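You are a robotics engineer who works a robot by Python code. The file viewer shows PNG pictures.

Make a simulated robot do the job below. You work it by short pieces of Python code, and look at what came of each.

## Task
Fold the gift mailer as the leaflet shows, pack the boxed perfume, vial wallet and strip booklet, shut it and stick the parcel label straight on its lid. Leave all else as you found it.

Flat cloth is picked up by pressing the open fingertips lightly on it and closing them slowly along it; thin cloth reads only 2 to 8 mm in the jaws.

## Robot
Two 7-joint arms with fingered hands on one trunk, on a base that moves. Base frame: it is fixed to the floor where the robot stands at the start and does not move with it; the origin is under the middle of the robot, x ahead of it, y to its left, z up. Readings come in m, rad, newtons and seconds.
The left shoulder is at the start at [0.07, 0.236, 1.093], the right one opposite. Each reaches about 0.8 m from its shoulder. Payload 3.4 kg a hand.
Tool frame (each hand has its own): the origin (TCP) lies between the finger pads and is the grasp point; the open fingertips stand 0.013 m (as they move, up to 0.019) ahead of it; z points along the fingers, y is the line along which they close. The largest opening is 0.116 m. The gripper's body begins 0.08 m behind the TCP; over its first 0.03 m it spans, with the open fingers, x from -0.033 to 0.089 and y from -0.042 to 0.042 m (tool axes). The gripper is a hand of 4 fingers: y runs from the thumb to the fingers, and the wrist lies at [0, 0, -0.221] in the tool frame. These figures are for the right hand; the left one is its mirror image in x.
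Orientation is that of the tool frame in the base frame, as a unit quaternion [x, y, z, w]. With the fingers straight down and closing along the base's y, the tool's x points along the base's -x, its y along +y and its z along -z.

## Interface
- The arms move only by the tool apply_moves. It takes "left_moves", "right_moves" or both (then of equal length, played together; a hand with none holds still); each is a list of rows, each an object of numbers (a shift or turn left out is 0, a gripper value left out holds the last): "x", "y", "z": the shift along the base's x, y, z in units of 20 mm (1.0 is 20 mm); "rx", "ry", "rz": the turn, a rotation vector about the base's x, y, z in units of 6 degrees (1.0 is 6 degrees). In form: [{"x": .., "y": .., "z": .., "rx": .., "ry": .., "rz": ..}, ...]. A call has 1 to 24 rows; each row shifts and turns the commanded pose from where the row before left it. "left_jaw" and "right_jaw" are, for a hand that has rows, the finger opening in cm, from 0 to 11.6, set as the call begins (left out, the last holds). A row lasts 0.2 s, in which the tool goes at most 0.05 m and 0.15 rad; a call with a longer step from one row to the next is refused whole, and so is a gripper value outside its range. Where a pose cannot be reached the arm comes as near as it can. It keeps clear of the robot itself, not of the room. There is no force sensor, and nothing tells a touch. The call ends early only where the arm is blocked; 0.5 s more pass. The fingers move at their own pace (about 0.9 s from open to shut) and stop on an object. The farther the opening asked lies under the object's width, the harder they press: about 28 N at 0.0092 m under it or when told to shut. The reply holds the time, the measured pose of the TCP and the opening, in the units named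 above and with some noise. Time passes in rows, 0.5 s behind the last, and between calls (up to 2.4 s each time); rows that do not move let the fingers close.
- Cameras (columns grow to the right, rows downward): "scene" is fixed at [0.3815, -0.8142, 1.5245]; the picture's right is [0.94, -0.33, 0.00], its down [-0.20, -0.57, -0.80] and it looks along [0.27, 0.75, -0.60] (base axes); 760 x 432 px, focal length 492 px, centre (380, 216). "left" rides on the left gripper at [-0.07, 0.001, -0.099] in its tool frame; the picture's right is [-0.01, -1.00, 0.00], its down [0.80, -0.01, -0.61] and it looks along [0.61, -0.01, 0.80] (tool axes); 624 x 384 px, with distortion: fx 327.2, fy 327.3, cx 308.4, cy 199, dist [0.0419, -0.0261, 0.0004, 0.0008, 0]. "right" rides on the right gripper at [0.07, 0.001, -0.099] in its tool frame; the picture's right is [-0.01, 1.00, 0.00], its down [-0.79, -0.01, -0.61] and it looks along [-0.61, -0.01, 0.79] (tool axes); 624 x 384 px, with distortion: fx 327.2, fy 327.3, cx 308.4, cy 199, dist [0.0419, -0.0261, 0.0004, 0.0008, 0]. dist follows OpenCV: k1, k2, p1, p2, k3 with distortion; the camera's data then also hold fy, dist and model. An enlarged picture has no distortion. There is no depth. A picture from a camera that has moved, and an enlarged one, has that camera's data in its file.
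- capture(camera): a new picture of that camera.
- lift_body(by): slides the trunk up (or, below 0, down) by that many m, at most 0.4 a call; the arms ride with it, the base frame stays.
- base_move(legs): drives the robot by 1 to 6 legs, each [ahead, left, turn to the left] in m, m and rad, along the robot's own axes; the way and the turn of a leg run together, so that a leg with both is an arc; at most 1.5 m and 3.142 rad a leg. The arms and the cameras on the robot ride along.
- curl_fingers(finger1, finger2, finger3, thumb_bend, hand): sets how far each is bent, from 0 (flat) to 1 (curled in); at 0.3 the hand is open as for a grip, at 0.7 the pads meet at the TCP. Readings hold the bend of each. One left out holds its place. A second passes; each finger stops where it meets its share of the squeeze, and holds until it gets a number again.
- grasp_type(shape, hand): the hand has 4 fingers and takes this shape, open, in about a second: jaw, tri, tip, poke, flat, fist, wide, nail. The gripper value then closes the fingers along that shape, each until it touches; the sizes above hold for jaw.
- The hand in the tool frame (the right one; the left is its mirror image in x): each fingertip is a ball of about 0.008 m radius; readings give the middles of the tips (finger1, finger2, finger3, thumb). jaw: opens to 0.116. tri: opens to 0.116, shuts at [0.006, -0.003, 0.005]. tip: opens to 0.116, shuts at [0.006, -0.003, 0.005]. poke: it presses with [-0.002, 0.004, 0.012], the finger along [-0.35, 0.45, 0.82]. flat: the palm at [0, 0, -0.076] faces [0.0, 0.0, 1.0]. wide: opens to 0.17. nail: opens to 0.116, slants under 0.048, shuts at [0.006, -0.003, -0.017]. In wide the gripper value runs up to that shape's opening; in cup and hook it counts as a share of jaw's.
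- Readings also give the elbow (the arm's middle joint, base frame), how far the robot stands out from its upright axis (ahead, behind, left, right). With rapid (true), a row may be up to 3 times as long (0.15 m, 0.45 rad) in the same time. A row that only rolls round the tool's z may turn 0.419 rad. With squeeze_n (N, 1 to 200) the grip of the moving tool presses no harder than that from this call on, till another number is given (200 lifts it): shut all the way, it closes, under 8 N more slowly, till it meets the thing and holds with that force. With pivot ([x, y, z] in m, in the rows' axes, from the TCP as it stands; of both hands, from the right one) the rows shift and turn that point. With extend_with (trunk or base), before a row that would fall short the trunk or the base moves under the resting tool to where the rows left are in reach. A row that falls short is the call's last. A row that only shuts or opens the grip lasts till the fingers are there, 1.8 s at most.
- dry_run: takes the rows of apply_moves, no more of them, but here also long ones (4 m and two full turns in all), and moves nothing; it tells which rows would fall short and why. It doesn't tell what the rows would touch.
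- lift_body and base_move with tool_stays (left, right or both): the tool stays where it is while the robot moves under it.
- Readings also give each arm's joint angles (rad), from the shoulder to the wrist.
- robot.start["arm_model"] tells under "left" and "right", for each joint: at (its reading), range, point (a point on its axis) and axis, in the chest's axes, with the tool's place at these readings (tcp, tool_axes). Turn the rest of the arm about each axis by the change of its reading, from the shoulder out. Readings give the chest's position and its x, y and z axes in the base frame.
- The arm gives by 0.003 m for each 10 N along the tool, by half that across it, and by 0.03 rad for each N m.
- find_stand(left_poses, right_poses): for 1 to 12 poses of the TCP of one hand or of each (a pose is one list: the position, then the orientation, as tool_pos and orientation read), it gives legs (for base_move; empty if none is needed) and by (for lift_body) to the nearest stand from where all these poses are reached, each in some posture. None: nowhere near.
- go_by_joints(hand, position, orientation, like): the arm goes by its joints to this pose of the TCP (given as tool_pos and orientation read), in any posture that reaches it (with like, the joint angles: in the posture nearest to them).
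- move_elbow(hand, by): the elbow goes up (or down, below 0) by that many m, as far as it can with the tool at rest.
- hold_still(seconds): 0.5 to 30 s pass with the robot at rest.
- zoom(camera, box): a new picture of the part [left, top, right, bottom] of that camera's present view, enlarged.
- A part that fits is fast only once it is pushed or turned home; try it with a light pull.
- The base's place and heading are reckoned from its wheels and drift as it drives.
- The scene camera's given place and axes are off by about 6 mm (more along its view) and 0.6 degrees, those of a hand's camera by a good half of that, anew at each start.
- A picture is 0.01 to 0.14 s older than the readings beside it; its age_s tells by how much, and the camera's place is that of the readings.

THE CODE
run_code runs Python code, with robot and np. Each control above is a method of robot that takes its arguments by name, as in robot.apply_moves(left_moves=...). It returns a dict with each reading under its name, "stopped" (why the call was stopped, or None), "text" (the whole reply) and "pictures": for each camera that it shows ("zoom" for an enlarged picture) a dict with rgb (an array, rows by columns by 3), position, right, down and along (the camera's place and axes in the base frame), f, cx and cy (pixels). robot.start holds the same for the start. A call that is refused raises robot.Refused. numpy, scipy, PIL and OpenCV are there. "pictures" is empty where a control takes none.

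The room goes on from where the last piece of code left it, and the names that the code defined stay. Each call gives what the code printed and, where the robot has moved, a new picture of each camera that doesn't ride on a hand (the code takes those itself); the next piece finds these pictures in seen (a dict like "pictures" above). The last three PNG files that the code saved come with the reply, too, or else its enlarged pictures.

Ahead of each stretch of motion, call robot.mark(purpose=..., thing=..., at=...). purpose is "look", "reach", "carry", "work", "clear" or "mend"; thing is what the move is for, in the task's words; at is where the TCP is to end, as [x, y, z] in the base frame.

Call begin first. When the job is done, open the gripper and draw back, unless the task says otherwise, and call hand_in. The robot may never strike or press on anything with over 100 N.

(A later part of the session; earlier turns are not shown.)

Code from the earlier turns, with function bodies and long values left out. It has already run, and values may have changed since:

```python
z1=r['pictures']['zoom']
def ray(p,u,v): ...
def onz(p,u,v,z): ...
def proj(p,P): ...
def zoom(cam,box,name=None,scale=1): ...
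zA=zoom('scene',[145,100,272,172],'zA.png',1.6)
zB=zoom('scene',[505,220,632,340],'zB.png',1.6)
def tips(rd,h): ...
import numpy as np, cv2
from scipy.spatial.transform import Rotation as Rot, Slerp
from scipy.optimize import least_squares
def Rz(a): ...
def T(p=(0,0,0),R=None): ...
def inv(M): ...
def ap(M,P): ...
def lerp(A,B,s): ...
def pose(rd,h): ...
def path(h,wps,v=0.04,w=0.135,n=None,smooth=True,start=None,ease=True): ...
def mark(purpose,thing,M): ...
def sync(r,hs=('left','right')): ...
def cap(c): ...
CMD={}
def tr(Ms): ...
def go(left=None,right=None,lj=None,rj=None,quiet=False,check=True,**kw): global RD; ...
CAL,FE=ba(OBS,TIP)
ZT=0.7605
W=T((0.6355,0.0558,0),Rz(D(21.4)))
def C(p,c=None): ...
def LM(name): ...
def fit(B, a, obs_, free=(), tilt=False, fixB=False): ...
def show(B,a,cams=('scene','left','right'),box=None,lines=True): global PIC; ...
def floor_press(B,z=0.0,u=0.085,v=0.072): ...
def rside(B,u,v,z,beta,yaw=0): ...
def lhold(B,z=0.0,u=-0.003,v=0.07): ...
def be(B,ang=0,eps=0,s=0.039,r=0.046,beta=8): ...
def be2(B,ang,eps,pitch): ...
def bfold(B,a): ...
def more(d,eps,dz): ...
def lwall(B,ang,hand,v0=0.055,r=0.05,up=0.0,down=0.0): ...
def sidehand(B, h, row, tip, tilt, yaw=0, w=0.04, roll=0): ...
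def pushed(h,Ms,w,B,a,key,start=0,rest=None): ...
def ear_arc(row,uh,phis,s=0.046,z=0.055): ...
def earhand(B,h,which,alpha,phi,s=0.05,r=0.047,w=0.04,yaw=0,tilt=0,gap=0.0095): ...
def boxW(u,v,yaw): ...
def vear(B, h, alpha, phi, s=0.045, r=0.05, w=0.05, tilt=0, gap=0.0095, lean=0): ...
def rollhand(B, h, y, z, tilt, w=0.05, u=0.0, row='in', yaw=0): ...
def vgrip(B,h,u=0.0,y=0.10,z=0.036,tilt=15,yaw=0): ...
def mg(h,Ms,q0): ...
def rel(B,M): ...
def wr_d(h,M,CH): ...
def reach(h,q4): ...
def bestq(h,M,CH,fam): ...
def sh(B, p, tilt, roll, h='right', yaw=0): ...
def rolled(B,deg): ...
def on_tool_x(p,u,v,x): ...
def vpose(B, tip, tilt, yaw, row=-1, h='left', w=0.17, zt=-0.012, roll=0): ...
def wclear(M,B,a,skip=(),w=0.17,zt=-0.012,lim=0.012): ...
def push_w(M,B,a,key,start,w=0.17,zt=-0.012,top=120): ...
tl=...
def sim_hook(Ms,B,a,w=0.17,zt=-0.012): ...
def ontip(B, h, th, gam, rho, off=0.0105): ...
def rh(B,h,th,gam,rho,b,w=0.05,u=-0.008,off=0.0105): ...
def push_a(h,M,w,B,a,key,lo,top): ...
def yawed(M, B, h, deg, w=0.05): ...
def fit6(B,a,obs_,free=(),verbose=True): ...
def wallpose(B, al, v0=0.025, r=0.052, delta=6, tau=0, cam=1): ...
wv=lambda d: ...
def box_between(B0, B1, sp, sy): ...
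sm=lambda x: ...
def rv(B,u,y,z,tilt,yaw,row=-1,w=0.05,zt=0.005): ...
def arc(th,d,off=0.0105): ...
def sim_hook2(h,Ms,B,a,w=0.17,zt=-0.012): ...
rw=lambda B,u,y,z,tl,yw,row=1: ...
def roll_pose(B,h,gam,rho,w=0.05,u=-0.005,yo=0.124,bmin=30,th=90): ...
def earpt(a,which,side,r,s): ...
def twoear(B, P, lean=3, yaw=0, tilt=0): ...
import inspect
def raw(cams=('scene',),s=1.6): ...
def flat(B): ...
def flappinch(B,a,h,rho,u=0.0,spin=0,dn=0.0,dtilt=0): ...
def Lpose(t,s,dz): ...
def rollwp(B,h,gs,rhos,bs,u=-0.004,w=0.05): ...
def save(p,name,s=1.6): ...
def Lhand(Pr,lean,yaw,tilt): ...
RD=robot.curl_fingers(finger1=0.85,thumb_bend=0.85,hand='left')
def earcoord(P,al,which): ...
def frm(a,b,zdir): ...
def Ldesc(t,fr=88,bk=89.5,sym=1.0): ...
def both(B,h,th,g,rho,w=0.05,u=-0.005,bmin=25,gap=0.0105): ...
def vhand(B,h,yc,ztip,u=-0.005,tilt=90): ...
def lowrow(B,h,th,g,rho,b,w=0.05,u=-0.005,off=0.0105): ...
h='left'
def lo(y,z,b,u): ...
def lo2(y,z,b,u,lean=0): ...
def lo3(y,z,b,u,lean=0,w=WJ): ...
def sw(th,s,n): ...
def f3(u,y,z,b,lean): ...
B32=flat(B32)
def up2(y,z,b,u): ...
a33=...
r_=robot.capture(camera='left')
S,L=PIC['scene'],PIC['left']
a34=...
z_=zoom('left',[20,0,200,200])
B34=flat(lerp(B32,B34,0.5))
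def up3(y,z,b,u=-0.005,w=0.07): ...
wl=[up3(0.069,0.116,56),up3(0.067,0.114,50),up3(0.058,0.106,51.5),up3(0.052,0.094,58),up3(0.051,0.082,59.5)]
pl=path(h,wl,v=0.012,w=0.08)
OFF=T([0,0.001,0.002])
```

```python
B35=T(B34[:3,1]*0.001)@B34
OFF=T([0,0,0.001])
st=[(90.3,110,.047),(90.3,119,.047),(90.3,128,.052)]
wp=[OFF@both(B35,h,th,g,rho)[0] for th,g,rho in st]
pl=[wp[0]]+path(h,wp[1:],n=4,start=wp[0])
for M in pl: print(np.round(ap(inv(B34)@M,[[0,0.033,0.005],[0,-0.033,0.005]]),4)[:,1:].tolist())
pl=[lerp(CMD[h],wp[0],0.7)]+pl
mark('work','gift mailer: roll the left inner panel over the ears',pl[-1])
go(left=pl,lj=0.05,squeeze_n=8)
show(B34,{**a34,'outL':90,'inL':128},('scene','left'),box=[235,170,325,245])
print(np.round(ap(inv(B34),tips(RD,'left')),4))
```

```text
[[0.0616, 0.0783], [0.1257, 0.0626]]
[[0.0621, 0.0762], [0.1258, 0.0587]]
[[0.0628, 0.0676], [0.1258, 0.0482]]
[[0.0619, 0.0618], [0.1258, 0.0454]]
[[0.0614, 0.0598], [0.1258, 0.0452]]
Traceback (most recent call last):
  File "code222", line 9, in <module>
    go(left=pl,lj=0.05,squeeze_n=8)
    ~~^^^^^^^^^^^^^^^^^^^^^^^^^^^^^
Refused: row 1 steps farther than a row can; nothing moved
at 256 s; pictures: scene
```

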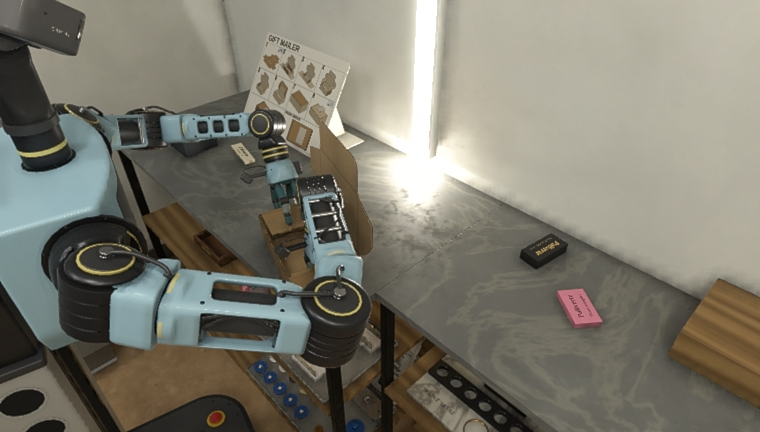

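```python
def lo4(y,z,b,w=0.05,u=-0.005): return rollhand(B34,'left',y,z,b,w=w,u=u,row='out')
pl=[lo4(0.1245,0.045,61),lo4(0.1255,0.046,64),lo4(0.1255,0.046,68),lo4(0.1255,0.046,72),lo4(0.1255,0.046,76),lo4(0.1255,0.046,77.5)]
go(left=pl,lj=0.05,squeeze_n=8)
show(B34,{**a34,'outL':90,'inL':128},('scene','left'),box=[235,170,325,245])
print(np.round(ap(inv(B34),tips(RD,'left')),4))
```

```text
left pos [0.4909 0.1156 0.8163] err mm [ 0.5 -2.2 -2.2] deg [-1.5 -0.4 -0.3] w 0.0517 q [ 0.94  0.79 -1.02  1.9   1.34 -1.58 -0.7 ]
t 257.8 stopped None chest z 1.0952
[[-0.024   0.0606  0.0598]
 [ 0.0136  0.0613  0.0594]
 [ 0.0153  0.1232  0.0434]
 [-0.0224  0.1252  0.0422]]
at 258 s; pictures: scene, v_scene.png, v_left.png
```

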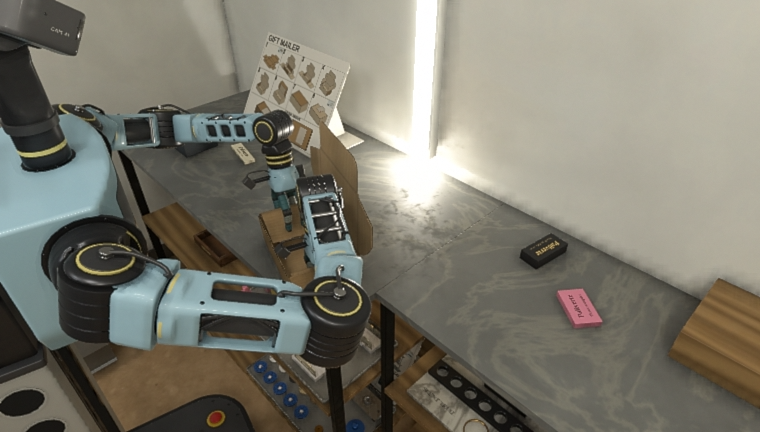

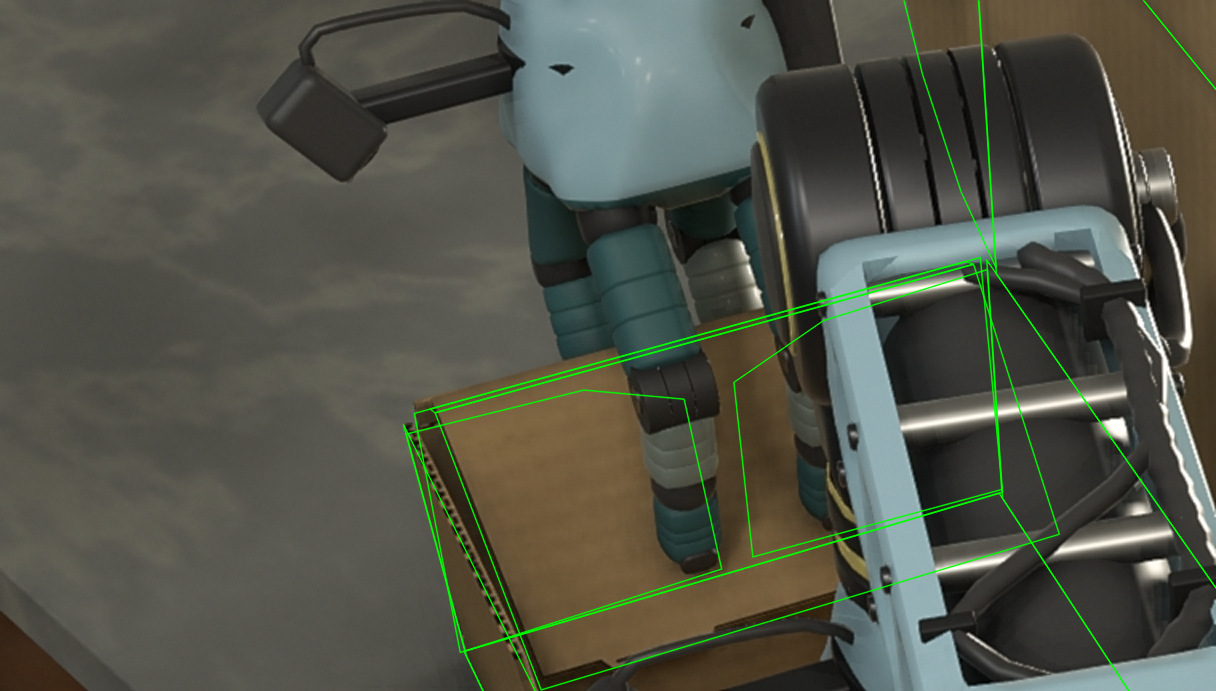

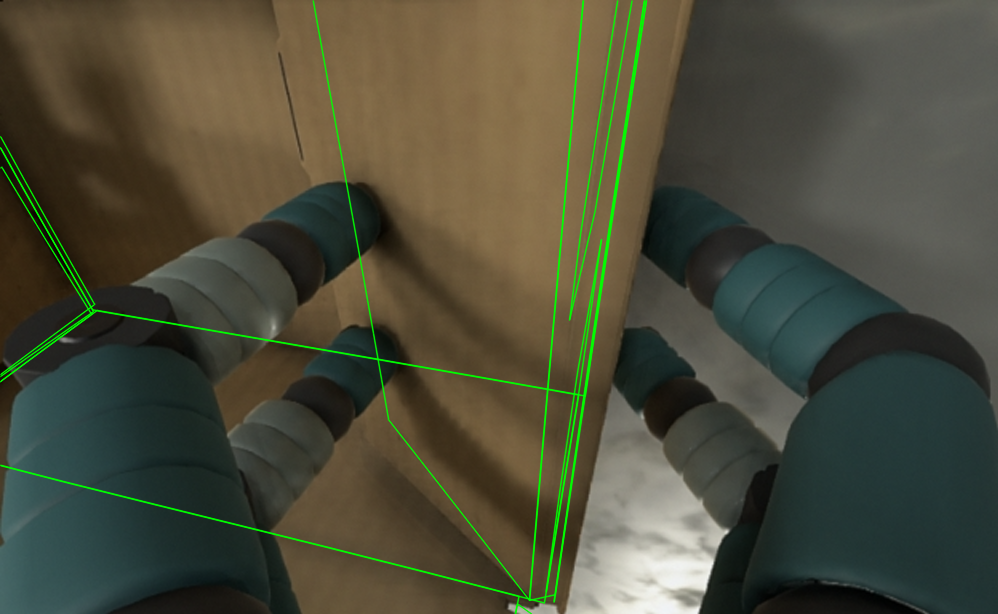

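```python
def vL(yc,z,tilt=90): return T([0,0.002,0.002])@vhand(B34,'left',yc,z,tilt=tilt)
pl=path(h,[vL(0.0935,0.048,84),vL(0.0955,0.043,88.5)],n=4)
mark('work','gift mailer: press the left inner panel home',vL(0.111,0.028))
go(left=pl)
go(left=[vL(0.102,0.038,88.5),vL(0.1045,0.035,88.5),vL(0.1045,0.034,88.5)],lj=0.032,squeeze_n=28)
show(B34,{**a34,'outL':90,'inL':156},('scene','left'),box=[235,170,325,245])
print(np.round(ap(inv(B34),tips(RD,'left')),4))
```

```text
left pos [0.4909 0.1202 0.8094] err mm [ 0.6 -0.8 -1.1] deg [-1.5 -0.3 -0.4] w 0.0507 q [ 1.01  0.7  -1.12  1.88  1.22 -1.71 -0.62]
t 259.5 stopped None chest z 1.0952
left pos [0.4876 0.1295 0.7987] err mm [-1.6 -0.5 -2.8] deg [-1.3 -0.6 -0.5] w 0.0309 q [ 0.99  0.73 -1.12  1.89  1.2  -1.68 -0.64]
t 260.8 stopped None chest z 1.0952
[[-0.026   0.0814  0.0355]
 [ 0.0121  0.0814  0.0356]
 [ 0.013   0.125   0.0343]
 [-0.0244  0.1264  0.0335]]
at 261 s; pictures: scene, v_scene.png, v_left.png
```

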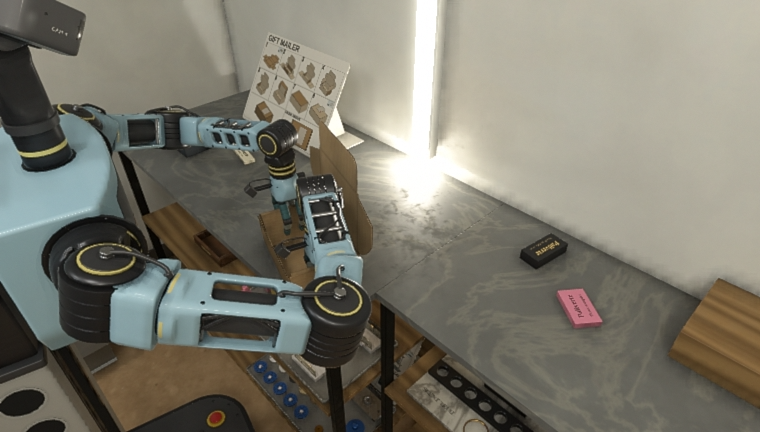

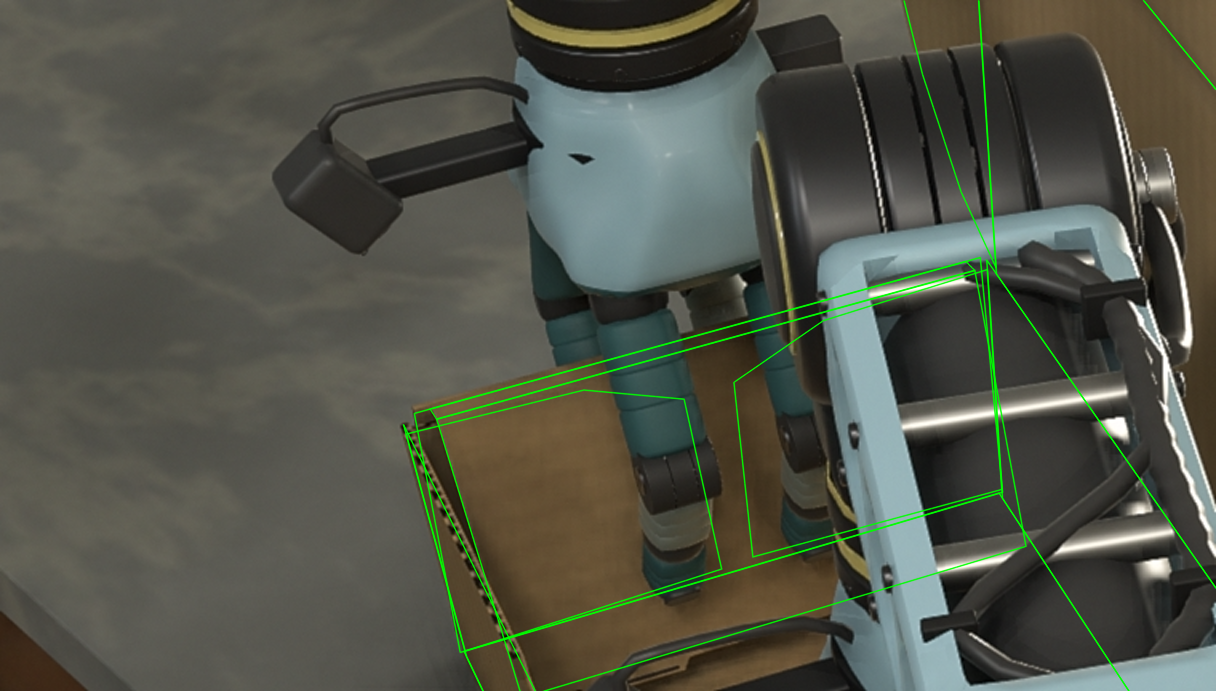

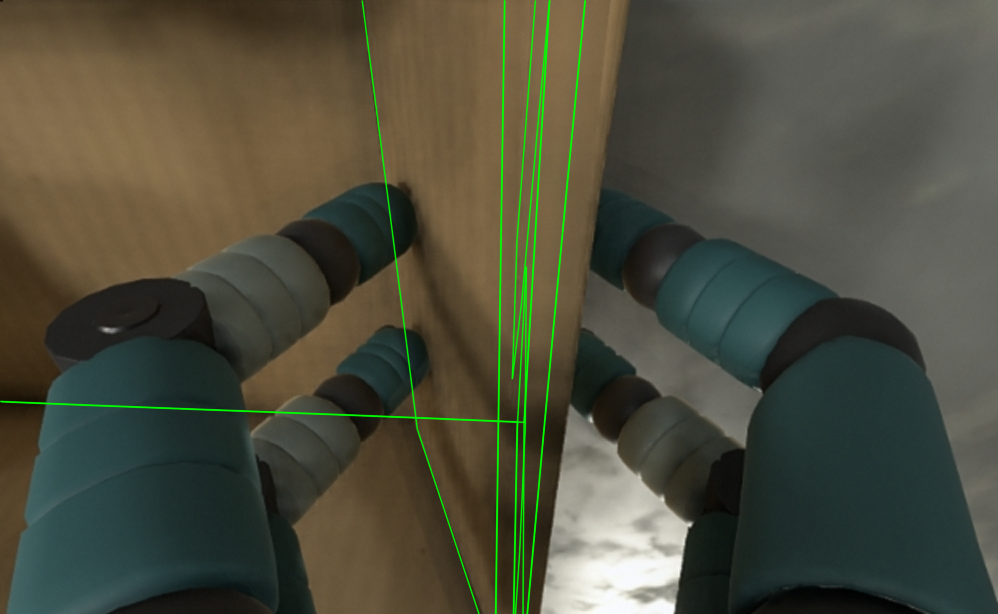

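```python
Mf=vL(0.111,0.029,88.5)
go(left=[vL(0.109,0.031,88.5),Mf,Mf,Mf,Mf],lj=0.0)
a36={**a34,'outL':90,'inL':180,'feL':90,'beL':90}
show(B34,a36,('scene',),box=[235,170,325,245]); raw(('scene',))
print(RD['left_fingertips']); print(np.round(ap(inv(B34),tips(RD,'left')),4)); print(np.round(ap(inv(B34),tips(RD,'right')),4))
```

```text
left pos [0.4883 0.1369 0.7931] err mm [-0.1  0.5 -3.4] deg [-1.1 -0.4 -0.3] w 0.0127 q [ 0.98  0.75 -1.12  1.89  1.2  -1.67 -0.66]
t 262.4 stopped None chest z 1.0951
[[-0.0195, 0.0136, 0.0007], [0.0189, 0.0142, 0.0004], [0.0187, -0.0042, 0.0019], [-0.0178, -0.0041, 0.0015]]
[[-0.0244  0.1001  0.0324]
 [ 0.014   0.0993  0.033 ]
 [ 0.0139  0.1176  0.0306]
 [-0.0226  0.1177  0.0308]]
[[-0.0227 -0.1067  0.0353]
 [ 0.0158 -0.1064  0.0347]
 [ 0.0153 -0.1262  0.0349]
 [-0.0233 -0.1257  0.0351]]
at 262 s; pictures: scene, v_scene.png, raw_scene.png
```

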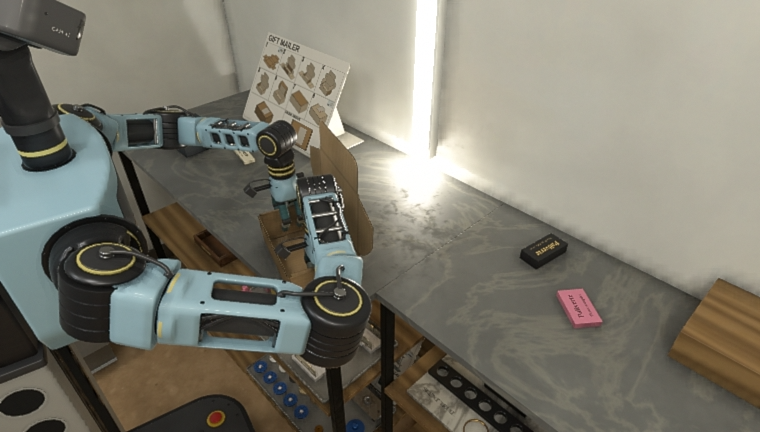

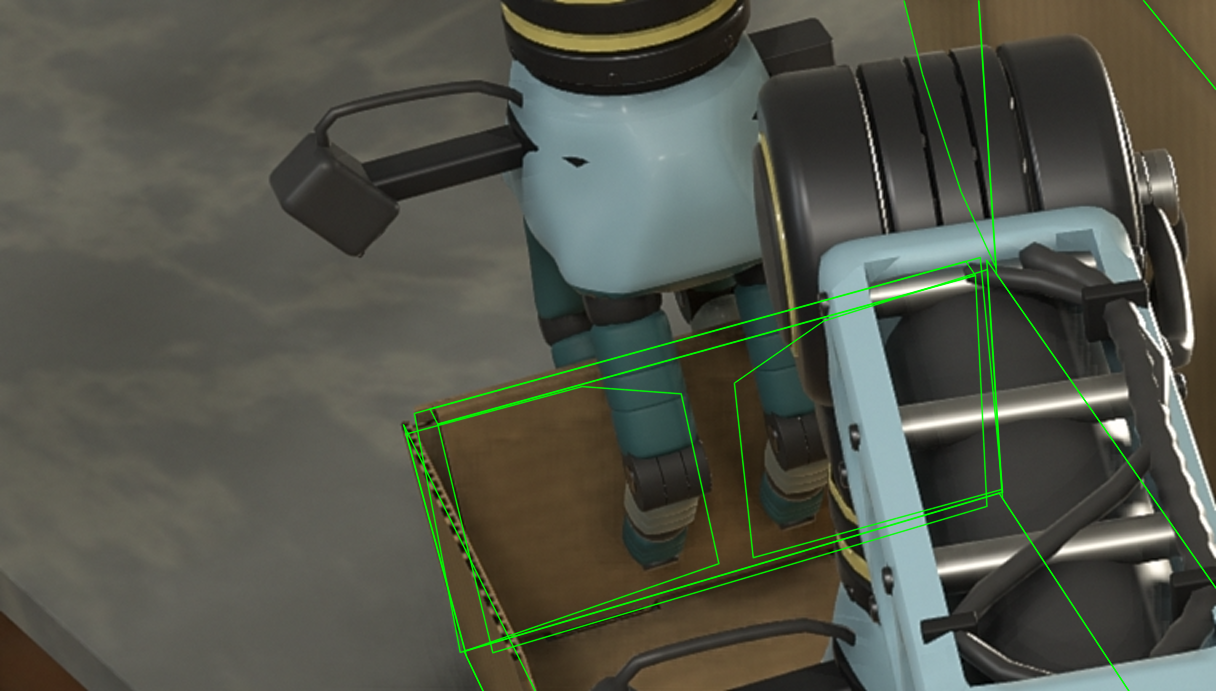

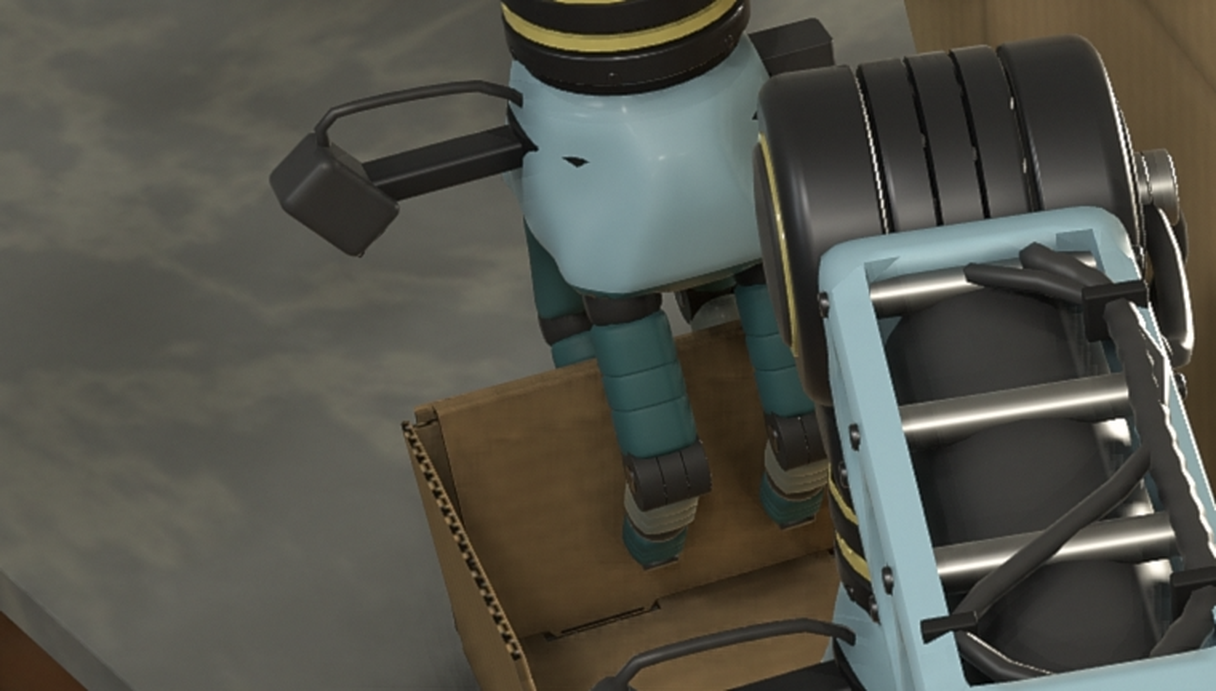

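```python
save(zoom('scene',[262,228,306,253]),'z1.png')
save(zoom('scene',[235,28,355,158]),'z2.png')
zg=C(zoom('scene',[500,225,630,335]),'scene'); save(zg,'z3.png')
```

```text
at 262 s; pictures: z1.png, z2.png, z3.png
```

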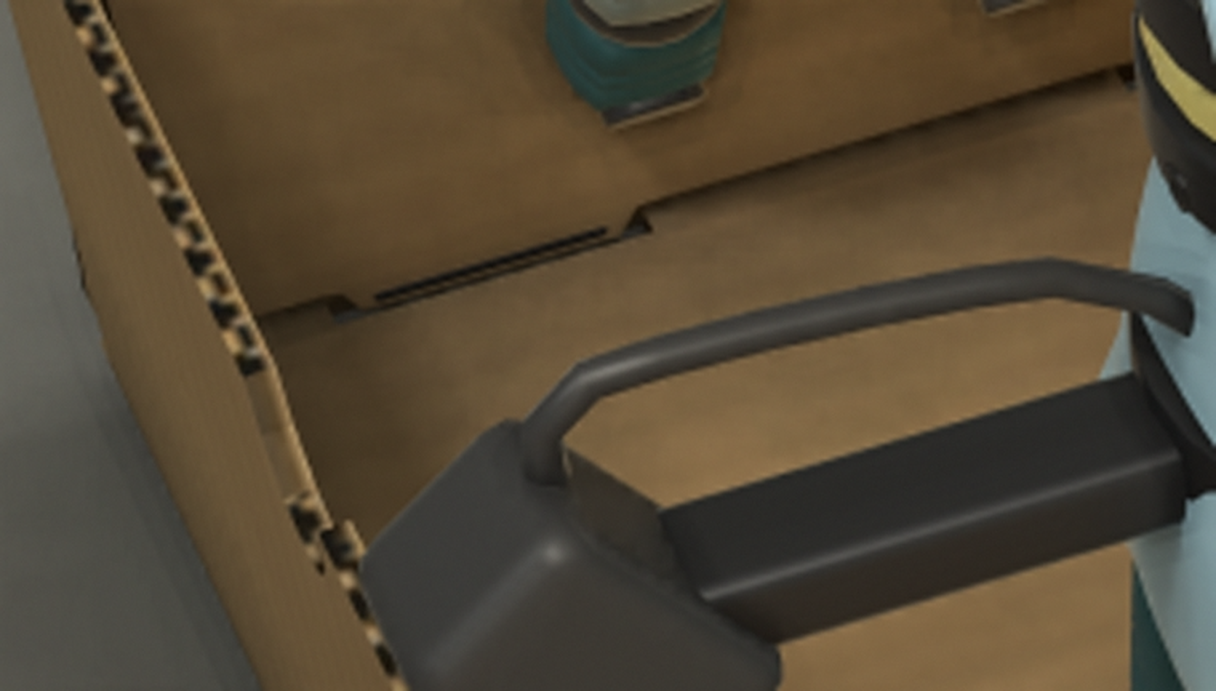

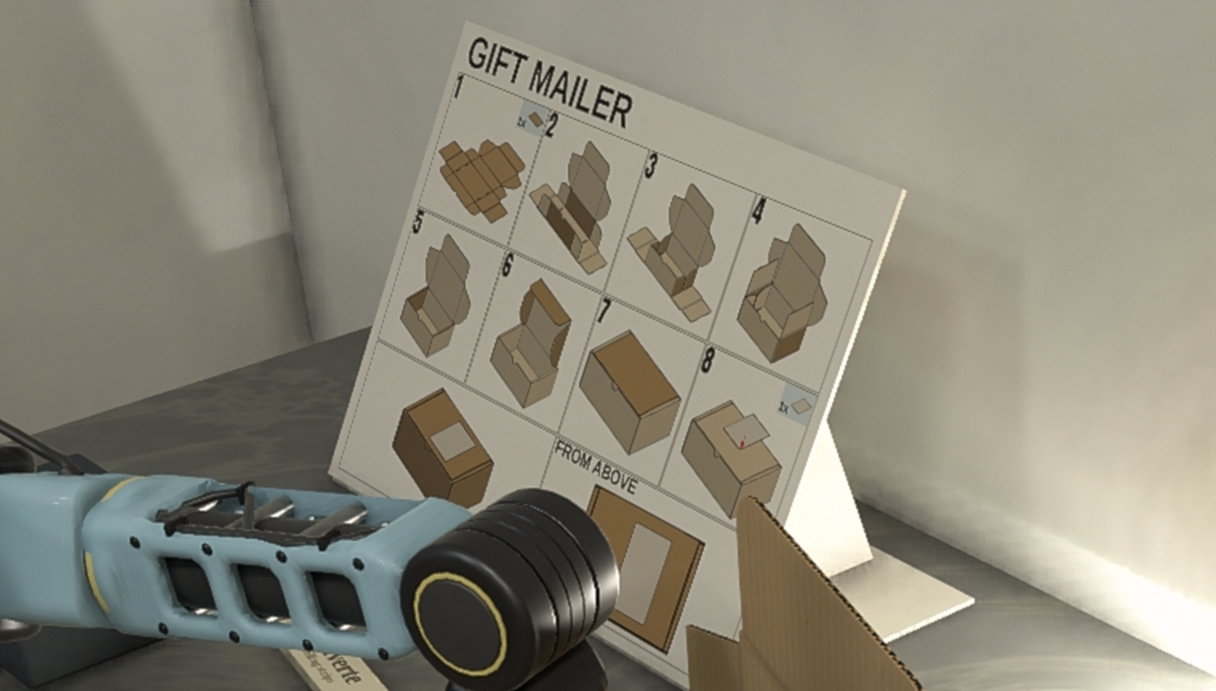

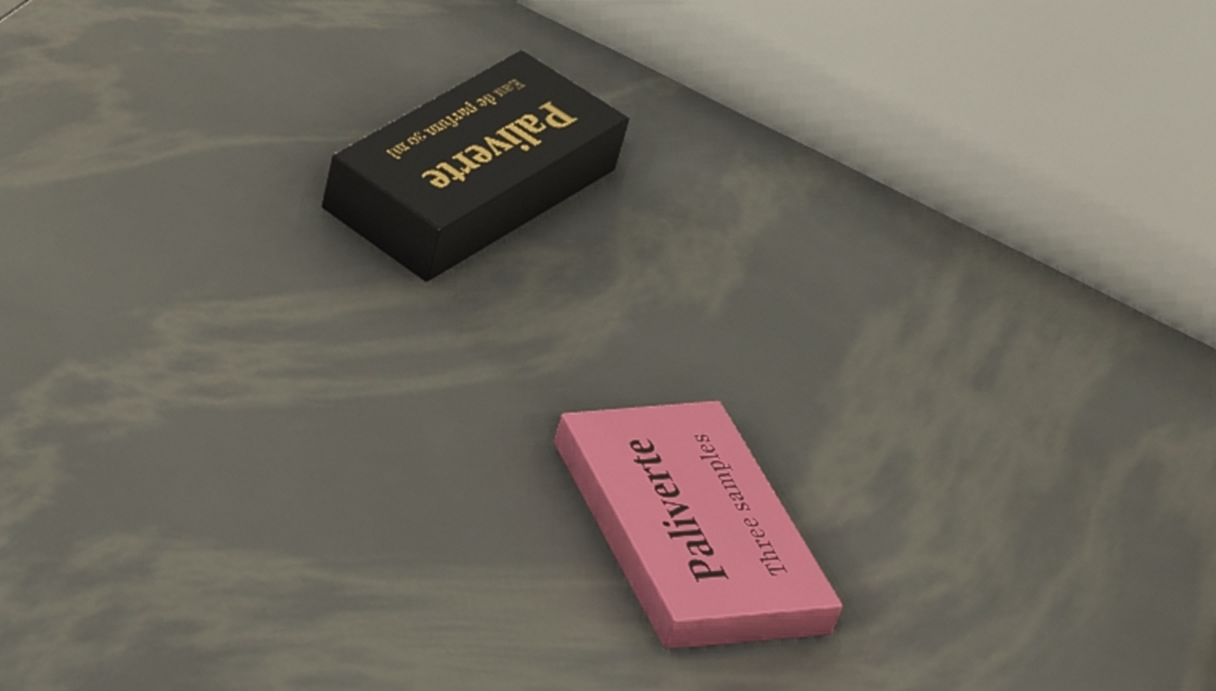

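```python
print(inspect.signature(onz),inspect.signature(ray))
def blockfit(p,s,top,bot):
    # top: 4 corners in order; bot: dict index->pixel
    def model(x):
        c=np.array([[-1,-1],[1,-1],[1,1],[-1,1]])*x[3:5]/2; R=Rz(x[2])[:2,:2]; return c@R.T+x[:2]
    def f(x):
        q=model(x); r=[]
        for i in range(4): r+=list(proj(p,ap(W,[*q[i],ZT+x[5]]))[0]*s-top[i])
        for i,b in bot.items(): r+=list(proj(p,ap(W,[*q[i],ZT]))[0]*s-b)
        return np.array(r)
    g=np.array([ap(inv(W),onz(p,np.array(t)/s,ZT+0.02)) for t in top]).reshape(4,3)[:,:2]
    d=g[1]-g[0]; x0=[*g.mean(0),np.arctan2(d[1],d[0]),np.linalg.norm(d),np.linalg.norm(g[2]-g[1]),0.02]
    o=least_squares(f,x0,x_scale=0.01); print(np.round(o.x[:2],4),'yaw',round(np.degrees(o.x[2]),1),np.round(o.x[3:],4),'res px',np.round(np.abs(o.fun).max(),1)); return o.x
perf=blockfit(zg,1.6,[(440,230),(628,118),(521,51),(333,156)],{0:(427,280),1:(614,167),3:(322,206)})
wal=blockfit(zg,1.6,[(675,624),(843,606),(721,402),(560,414)],{0:(668,648),1:(833,633),3:(554,440)})
tl=ap(inv(W),tips(RD,'left')).mean(0); tr=ap(inv(W),tips(RD,'right')).mean(0); print(np.round(tl,4),np.round(tr,4),np.linalg.norm((tl-tr)[:2]),np.degrees(np.arctan2(-(tl-tr)[0],(tl-tr)[1])))
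```

```text
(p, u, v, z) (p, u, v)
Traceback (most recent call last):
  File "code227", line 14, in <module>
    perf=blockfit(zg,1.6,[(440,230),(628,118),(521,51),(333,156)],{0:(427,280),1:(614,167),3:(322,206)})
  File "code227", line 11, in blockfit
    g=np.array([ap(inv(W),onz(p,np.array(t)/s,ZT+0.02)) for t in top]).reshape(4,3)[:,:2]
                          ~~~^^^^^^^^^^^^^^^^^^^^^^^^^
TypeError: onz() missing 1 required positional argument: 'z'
at 262 s; pictures: none, as the robot has not moved
```

```python
ps=cap('scene'); save(ps,'scene.png',1.8)
show(B34,a36,('scene',),box=[225,160,385,320])
print(RD['text'])
```

```text
clock: 262.4
left_tool_pos: [0.4883, 0.1369, 0.7931]
left_orientation: [0.998, 0.058, 0.004, 0.023]
left_width: 0.0127
left_shape: wide
left_bend: [0.67, 0.67, 0.72, 0.79]
left_fingertips: [[-0.0195, 0.0136, 0.0007], [0.0189, 0.0142, 0.0004], [0.0187, -0.0042, 0.0019], [-0.0178, -0.0041, 0.0015]]
left_joint angles: [0.979, 0.754, -1.124, 1.888, 1.197, -1.669, -0.656]
left_elbow: [0.2525, 0.3422, 0.9849]
right_tool_pos: [0.5173, -0.0922, 0.7975]
right_orientation: [-0.054, 0.999, 0.001, 0.0]
right_width: 0.0138
right_shape: wide
right_bend: [0.69, 0.69, 0.71, 0.67]
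right_fingertips: [[0.0192, 0.0104, 0.0017], [-0.0193, 0.0112, 0.0023], [-0.0191, -0.0086, 0.0021], [0.0195, -0.0086, 0.0019]]
right_joint angles: [1.255, 0.574, -1.457, 1.862, 1.299, -1.587, -0.194]
right_elbow: [0.4628, -0.3941, 1.0217]
left joints allow a turn about the tool's z of: [2.269, -3.84]
trunk travel left (down, up): [-0.602, 0.338]
robot x, y, heading: [0.0902, -0.104, 0.212]
stands out: [0.492, 0.263, 0.477, 0.421]
chest position: [0.089, -0.1039, 1.0951]
chest axes: [[0.9773, 0.212, -0.0025], [-0.212, 0.9773, -0.0005], [0.0024, 0.001, 1.0]]
at 262 s; pictures: scene.png, v_scene.png
```

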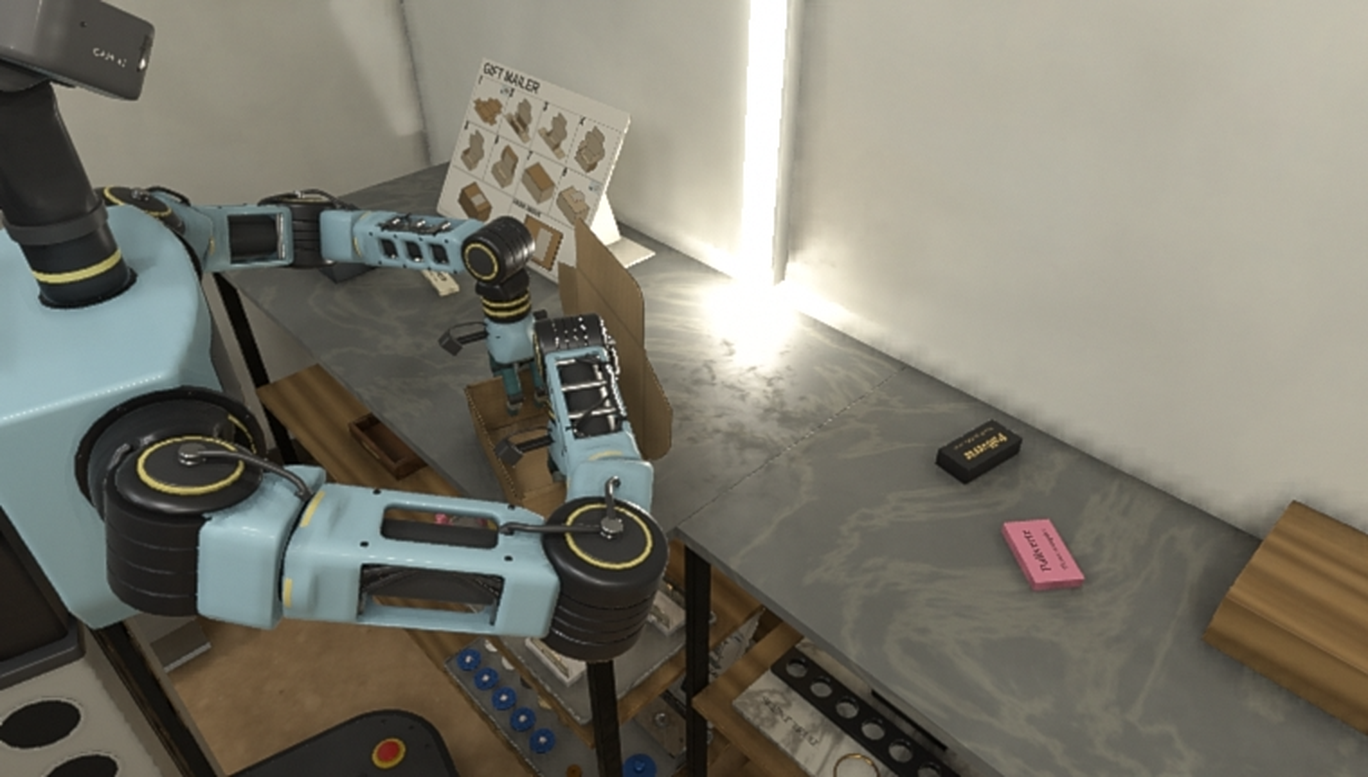

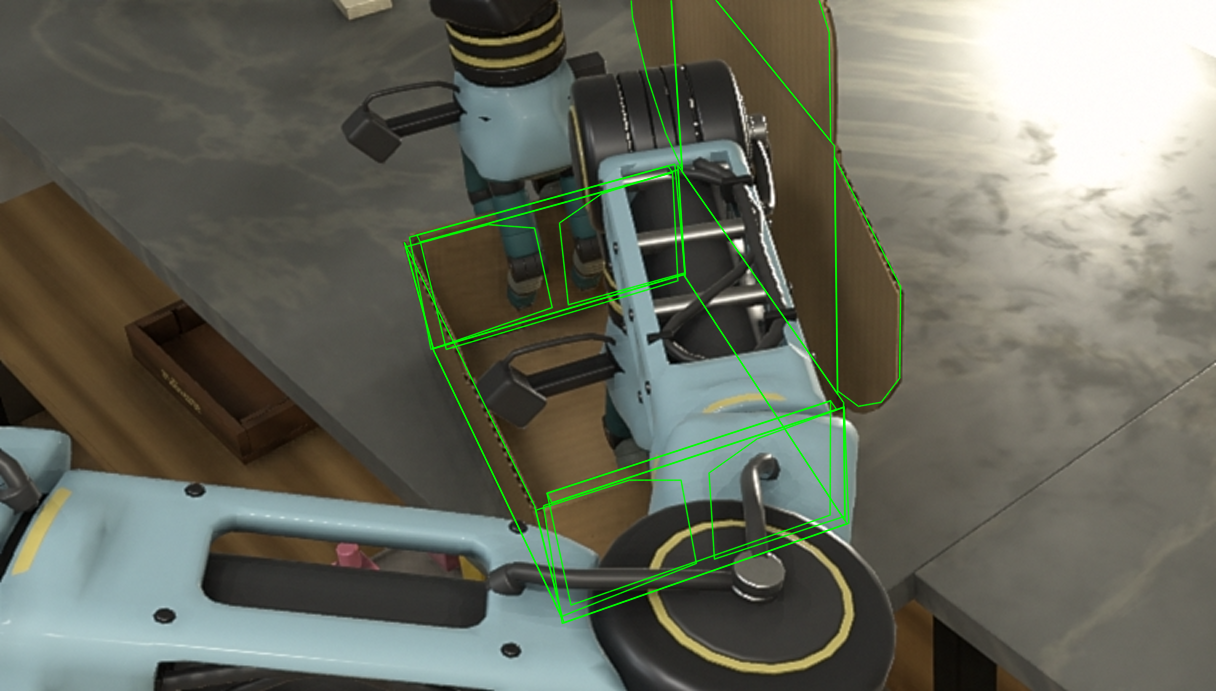

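```python
for n in ['cs','z1','zA','zB']:
    o=globals()[n]
    print(n,type(o), o['rgb'].shape if isinstance(o,dict) and 'rgb' in o else list(o.keys()))
save(z1,'z1.png',1.8); save(zA,'zA.png',1.8); save(zB,'zB.png',1.8)
```

```text
cs <class 'dict'> (432, 760, 3)
z1 <class 'dict'> (432, 760, 3)
zA <class 'dict'> (432, 760, 3)
zB <class 'dict'> (432, 760, 3)
at 262 s; pictures: z1.png, zA.png, zB.png
```

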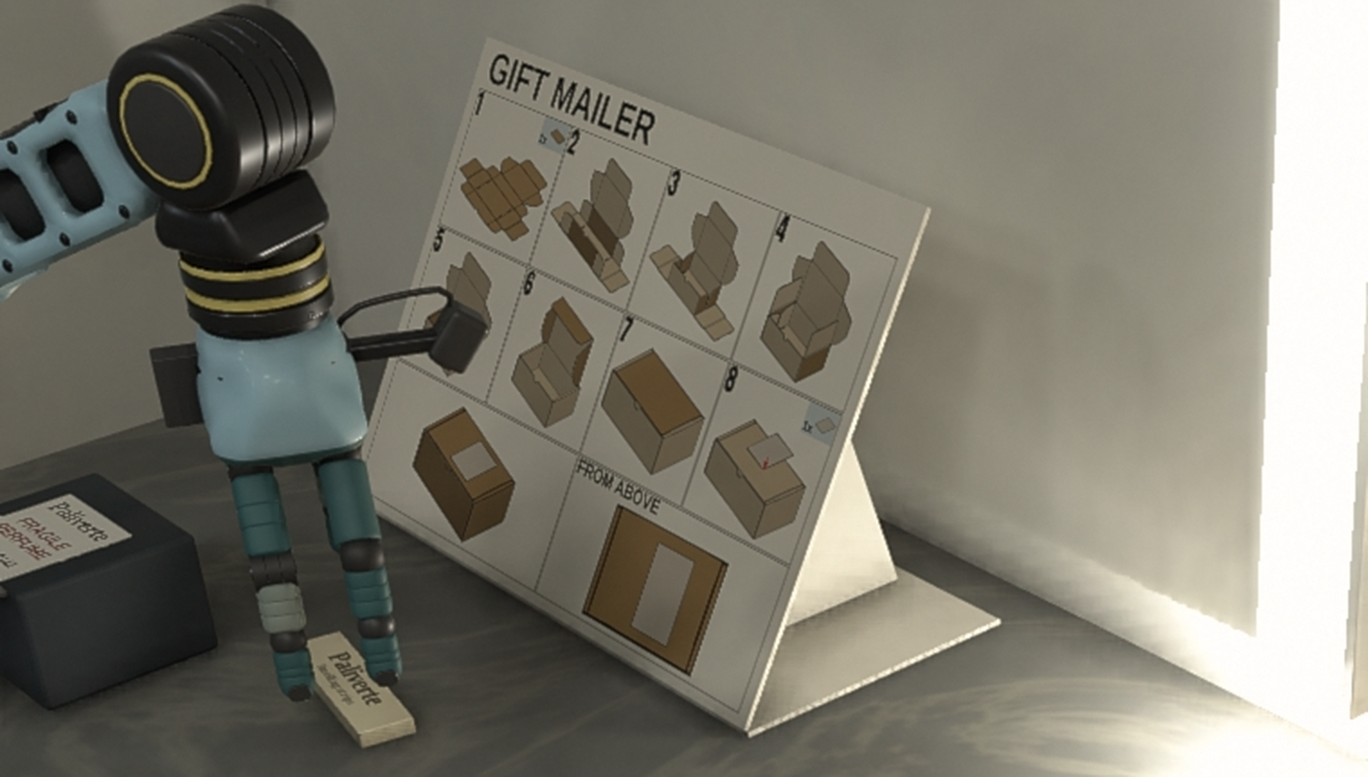

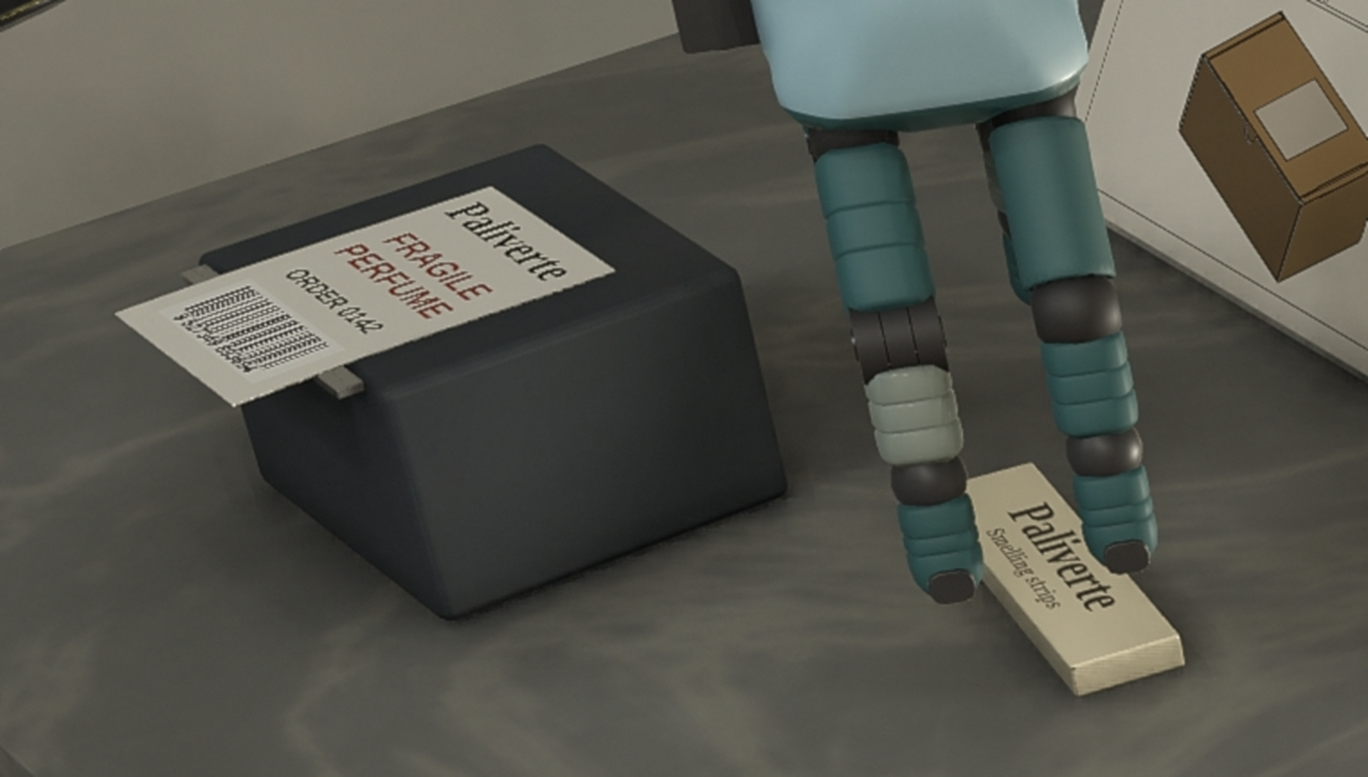

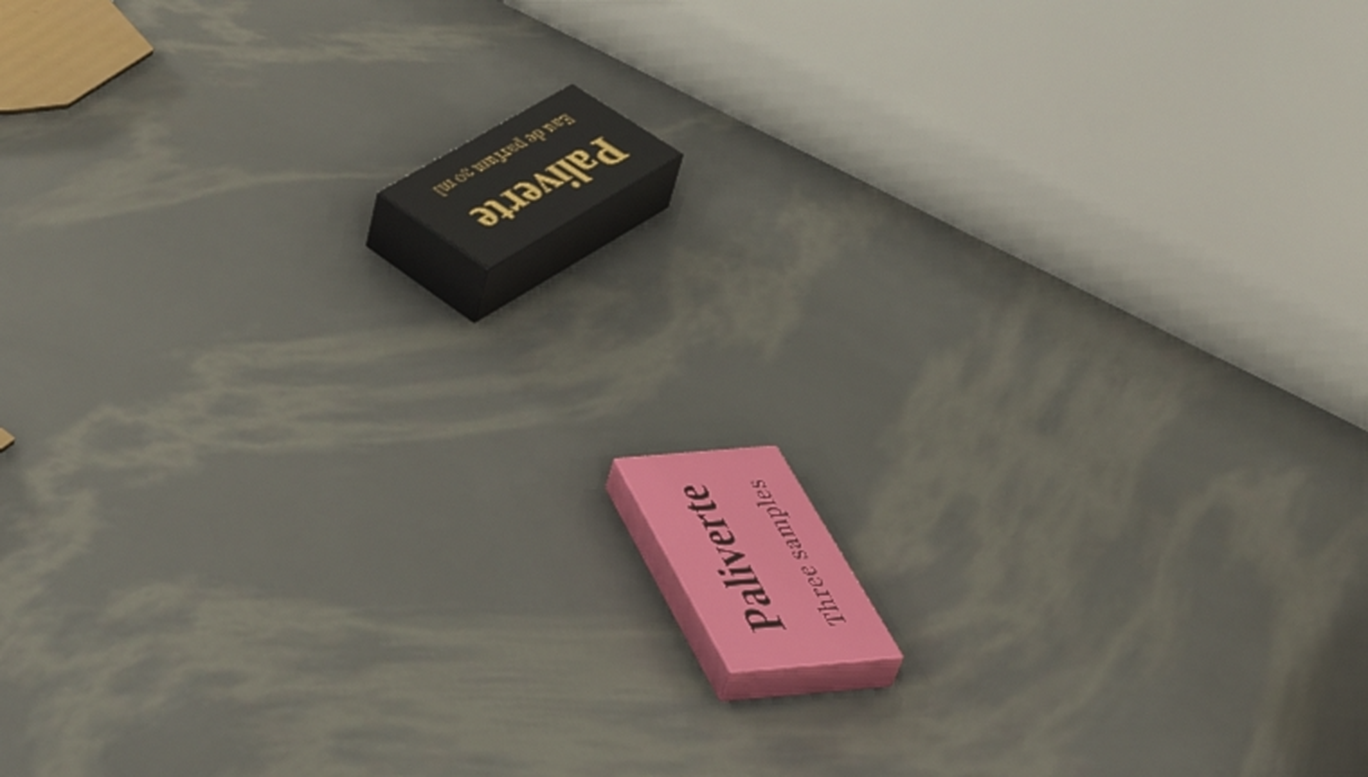

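```python
from scipy.optimize import least_squares
def blockfit(p,s,top,bot,z0=ZT):
    P=np.array([onz(p,u/s,v/s,z0+0.02) for u,v in top])
    c=P.mean(0); e=P[1]-P[0]; f=P[3]-P[0]
    sg=np.sign(np.cross(e,f)[2])
    x0=[c[0],c[1],np.arctan2(e[1],e[0]),np.linalg.norm(e),np.linalg.norm(f),0.02]
    def corners(x,z):
        R=Rz(x[2]); L,Wd=x[3],x[4]*sg
        return np.array([[x[0],x[1],z]])+np.array([[-L/2,-Wd/2,0],[L/2,-Wd/2,0],[L/2,Wd/2,0],[-L/2,Wd/2,0]])@R.T
    def res(x):
        r=list((proj(p,corners(x,z0+x[5]))*s-np.array(top)).ravel())
        cb=proj(p,corners(x,z0))*s
        for k,uv in bot.items(): r+=list(cb[k]-np.array(uv))
        return np.array(r)
    o=least_squares(res,x0,x_scale=[.01,.01,.1,.01,.01,.01]); x=o.x
    M=T((x[0],x[1],z0),Rz(x[2])); Mw=inv(W)@M
    print('W centre',np.round(Mw[:2,3],4),'yawW',round(np.degrees(np.arctan2(Mw[1,0],Mw[0,0])),1),'size',np.round(x[3:],4),'rms px',round(np.sqrt(np.mean(o.fun**2)),2))
    return M,x[3:]
print(zg.keys())
PERF,perf_s=blockfit(zg,1.6,[(440,230),(628,118),(521,51),(333,156)],{0:(427,280),1:(614,167),3:(322,206)})
WALL,wall_s=blockfit(zg,1.6,[(675,624),(843,606),(721,402),(560,414)],{0:(668,648),1:(833,633),3:(554,440)})
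# start pictures
zAc=C(zA,'scene'); zBc=C(zB,'scene')
_=blockfit(zBc,1.8,[(487,270),(683,154),(573,84),(378,194)],{0:(475,321),1:(668,205),3:(366,245)})
_=blockfit(zBc,1.8,[(729,673),(903,657),(778,445),(615,458)],{0:(721,699),1:(895,685),3:(607,485)})
BOOK,book_s=blockfit(zAc,1.8,[(1073,668),(1180,638),(1031,463),(930,491)],{0:(1078,696),1:(1184,664)})
print(CAL)
```

```text
dict_keys(['position', 'right', 'down', 'along', 'f', 'cx', 'cy', 'age_s', 'rgb'])
W centre [ 0.2877 -0.3219] yawW -5.4 size [0.104  0.0488 0.0239] rms px 0.32
W centre [ 0.197  -0.4679] yawW -34.7 size [0.0549 0.0897 0.012 ] rms px 1.04
W centre [ 0.2878 -0.3221] yawW -5.4 size [0.1046 0.0487 0.024 ] rms px 0.33
W centre [ 0.1975 -0.4678] yawW -35.1 size [0.0549 0.0897 0.0122] rms px 0.68
W centre [-0.012   0.5556] yawW -8.4 size [0.0309 0.1197 0.0087] rms px 0.41
{'scene': array([ 0.00341099,  0.00541824, -0.00422342, -0.00112617, -0.0045217 ,
        0.00253823]), 'left': array([-0.00099018, -0.00195265,  0.00361301,  0.00194938,  0.00124127,
       -0.00163928]), 'right': array([-0.00159646,  0.00125825,  0.00084747, -0.00201653, -0.00302907,
        0.00178762])}
at 262 s; pictures: none, as the robot has not moved
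```

```python
for h in ('left','right'):
    m=pose(RD,h); d=inv(B34)@m; c=inv(B34)@CMD[h]
    print(h,'meas',np.round(d[:3,3],4),'cmd',np.round(c[:3,3],4),'rot diff',np.round(np.degrees(Rot.from_matrix(m[:3,:3]@CMD[h][:3,:3].T).as_rotvec()),2))
    print(np.round(d[:3,:3],3))
    print(np.round(ap(inv(B34),tips(RD,h)),4))
print(go.__doc__, path.__doc__)
import dis
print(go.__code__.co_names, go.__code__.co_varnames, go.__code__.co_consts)
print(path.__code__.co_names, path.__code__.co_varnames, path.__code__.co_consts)
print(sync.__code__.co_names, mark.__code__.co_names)
```

```text
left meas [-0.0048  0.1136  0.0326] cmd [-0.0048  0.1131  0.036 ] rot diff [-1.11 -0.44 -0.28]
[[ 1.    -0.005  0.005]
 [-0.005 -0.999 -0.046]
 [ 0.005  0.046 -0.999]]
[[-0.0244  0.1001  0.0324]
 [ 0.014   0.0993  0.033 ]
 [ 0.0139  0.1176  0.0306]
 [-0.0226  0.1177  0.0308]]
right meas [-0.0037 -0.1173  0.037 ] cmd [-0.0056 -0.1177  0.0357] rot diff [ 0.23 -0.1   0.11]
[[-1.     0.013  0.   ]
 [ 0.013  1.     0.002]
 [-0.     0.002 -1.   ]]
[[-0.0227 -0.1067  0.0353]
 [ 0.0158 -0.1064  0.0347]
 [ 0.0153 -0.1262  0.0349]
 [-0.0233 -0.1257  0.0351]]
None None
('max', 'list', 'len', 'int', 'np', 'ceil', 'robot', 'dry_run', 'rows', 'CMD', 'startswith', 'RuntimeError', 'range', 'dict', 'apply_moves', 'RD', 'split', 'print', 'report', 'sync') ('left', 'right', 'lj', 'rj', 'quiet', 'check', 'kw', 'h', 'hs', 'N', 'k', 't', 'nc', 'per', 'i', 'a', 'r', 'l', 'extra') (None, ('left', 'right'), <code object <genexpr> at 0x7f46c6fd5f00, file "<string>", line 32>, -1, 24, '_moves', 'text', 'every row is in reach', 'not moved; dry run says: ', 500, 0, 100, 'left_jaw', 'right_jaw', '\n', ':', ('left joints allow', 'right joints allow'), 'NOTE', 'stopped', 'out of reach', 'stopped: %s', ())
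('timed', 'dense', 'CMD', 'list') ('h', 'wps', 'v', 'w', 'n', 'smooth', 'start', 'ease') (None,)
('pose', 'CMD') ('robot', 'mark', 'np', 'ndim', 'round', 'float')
at 262 s; pictures: none, as the robot has not moved
```

```python
CMD['left']=pose(RD,'left')
B34c=B34@T((0,-0.0035,0))
B40=boxW(-0.07,0.04,1.0)
GL=inv(B34c)@CMD['left']; GR=inv(B34c)@CMD['right']
ss=[0,0.03,0.14,0.32,0.52,0.72,0.88,0.97,1,1]
zz=[0.005,0.009,0.01,0.01,0.01,0.01,0.009,0.006,0.002,0.0]
Bs=[T((0,0,z))@lerp(B34c,B40,s) for s,z in zip(ss,zz)]
Ls=[b@GL for b in Bs]; Rs=[b@GR for b in Bs]
print(mg('left',Ls,np.array(RD['left_joint angles']))[0]); print(mg('right',Rs,np.array(RD['right_joint angles']))[0])
mark('carry','gift mailer',Rs[-1])
r=go(left=Ls,right=Rs)
show(B40,a36,('scene',),box=[235,140,415,310])
```

```text
['j6:0.54', 'j6:0.57', 'j6:0.57', 'j6:0.57', 'j6:0.57', 'j6:0.57', 'j6:0.57', 'j6:0.57', 'j6:0.58', 'j6:0.58']
['j6:0.55', 'j6:0.56', 'j6:0.55', 'j6:0.55', 'j6:0.55', 'j6:0.55', 'j6:0.54', 'j6:0.54', 'j6:0.54', 'j6:0.54']
left pos [0.5071 0.1723 0.7943] err mm [ 0.4 -1.6  1.2] deg [ 0.   0.1 -0.2] w 0.0127 q [ 0.97  0.78 -1.08  1.8   1.2  -1.66 -0.51]
right pos [ 0.5958 -0.0408  0.7952] err mm [ 1.8 -0.6 -1. ] deg [ 0.1  0.  -0.1] w 0.0138 q [ 1.31  0.31 -1.45  1.37  1.32 -1.56 -0.69]
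t 264.9 stopped None chest z 1.0953
at 265 s; pictures: scene, v_scene.png
```

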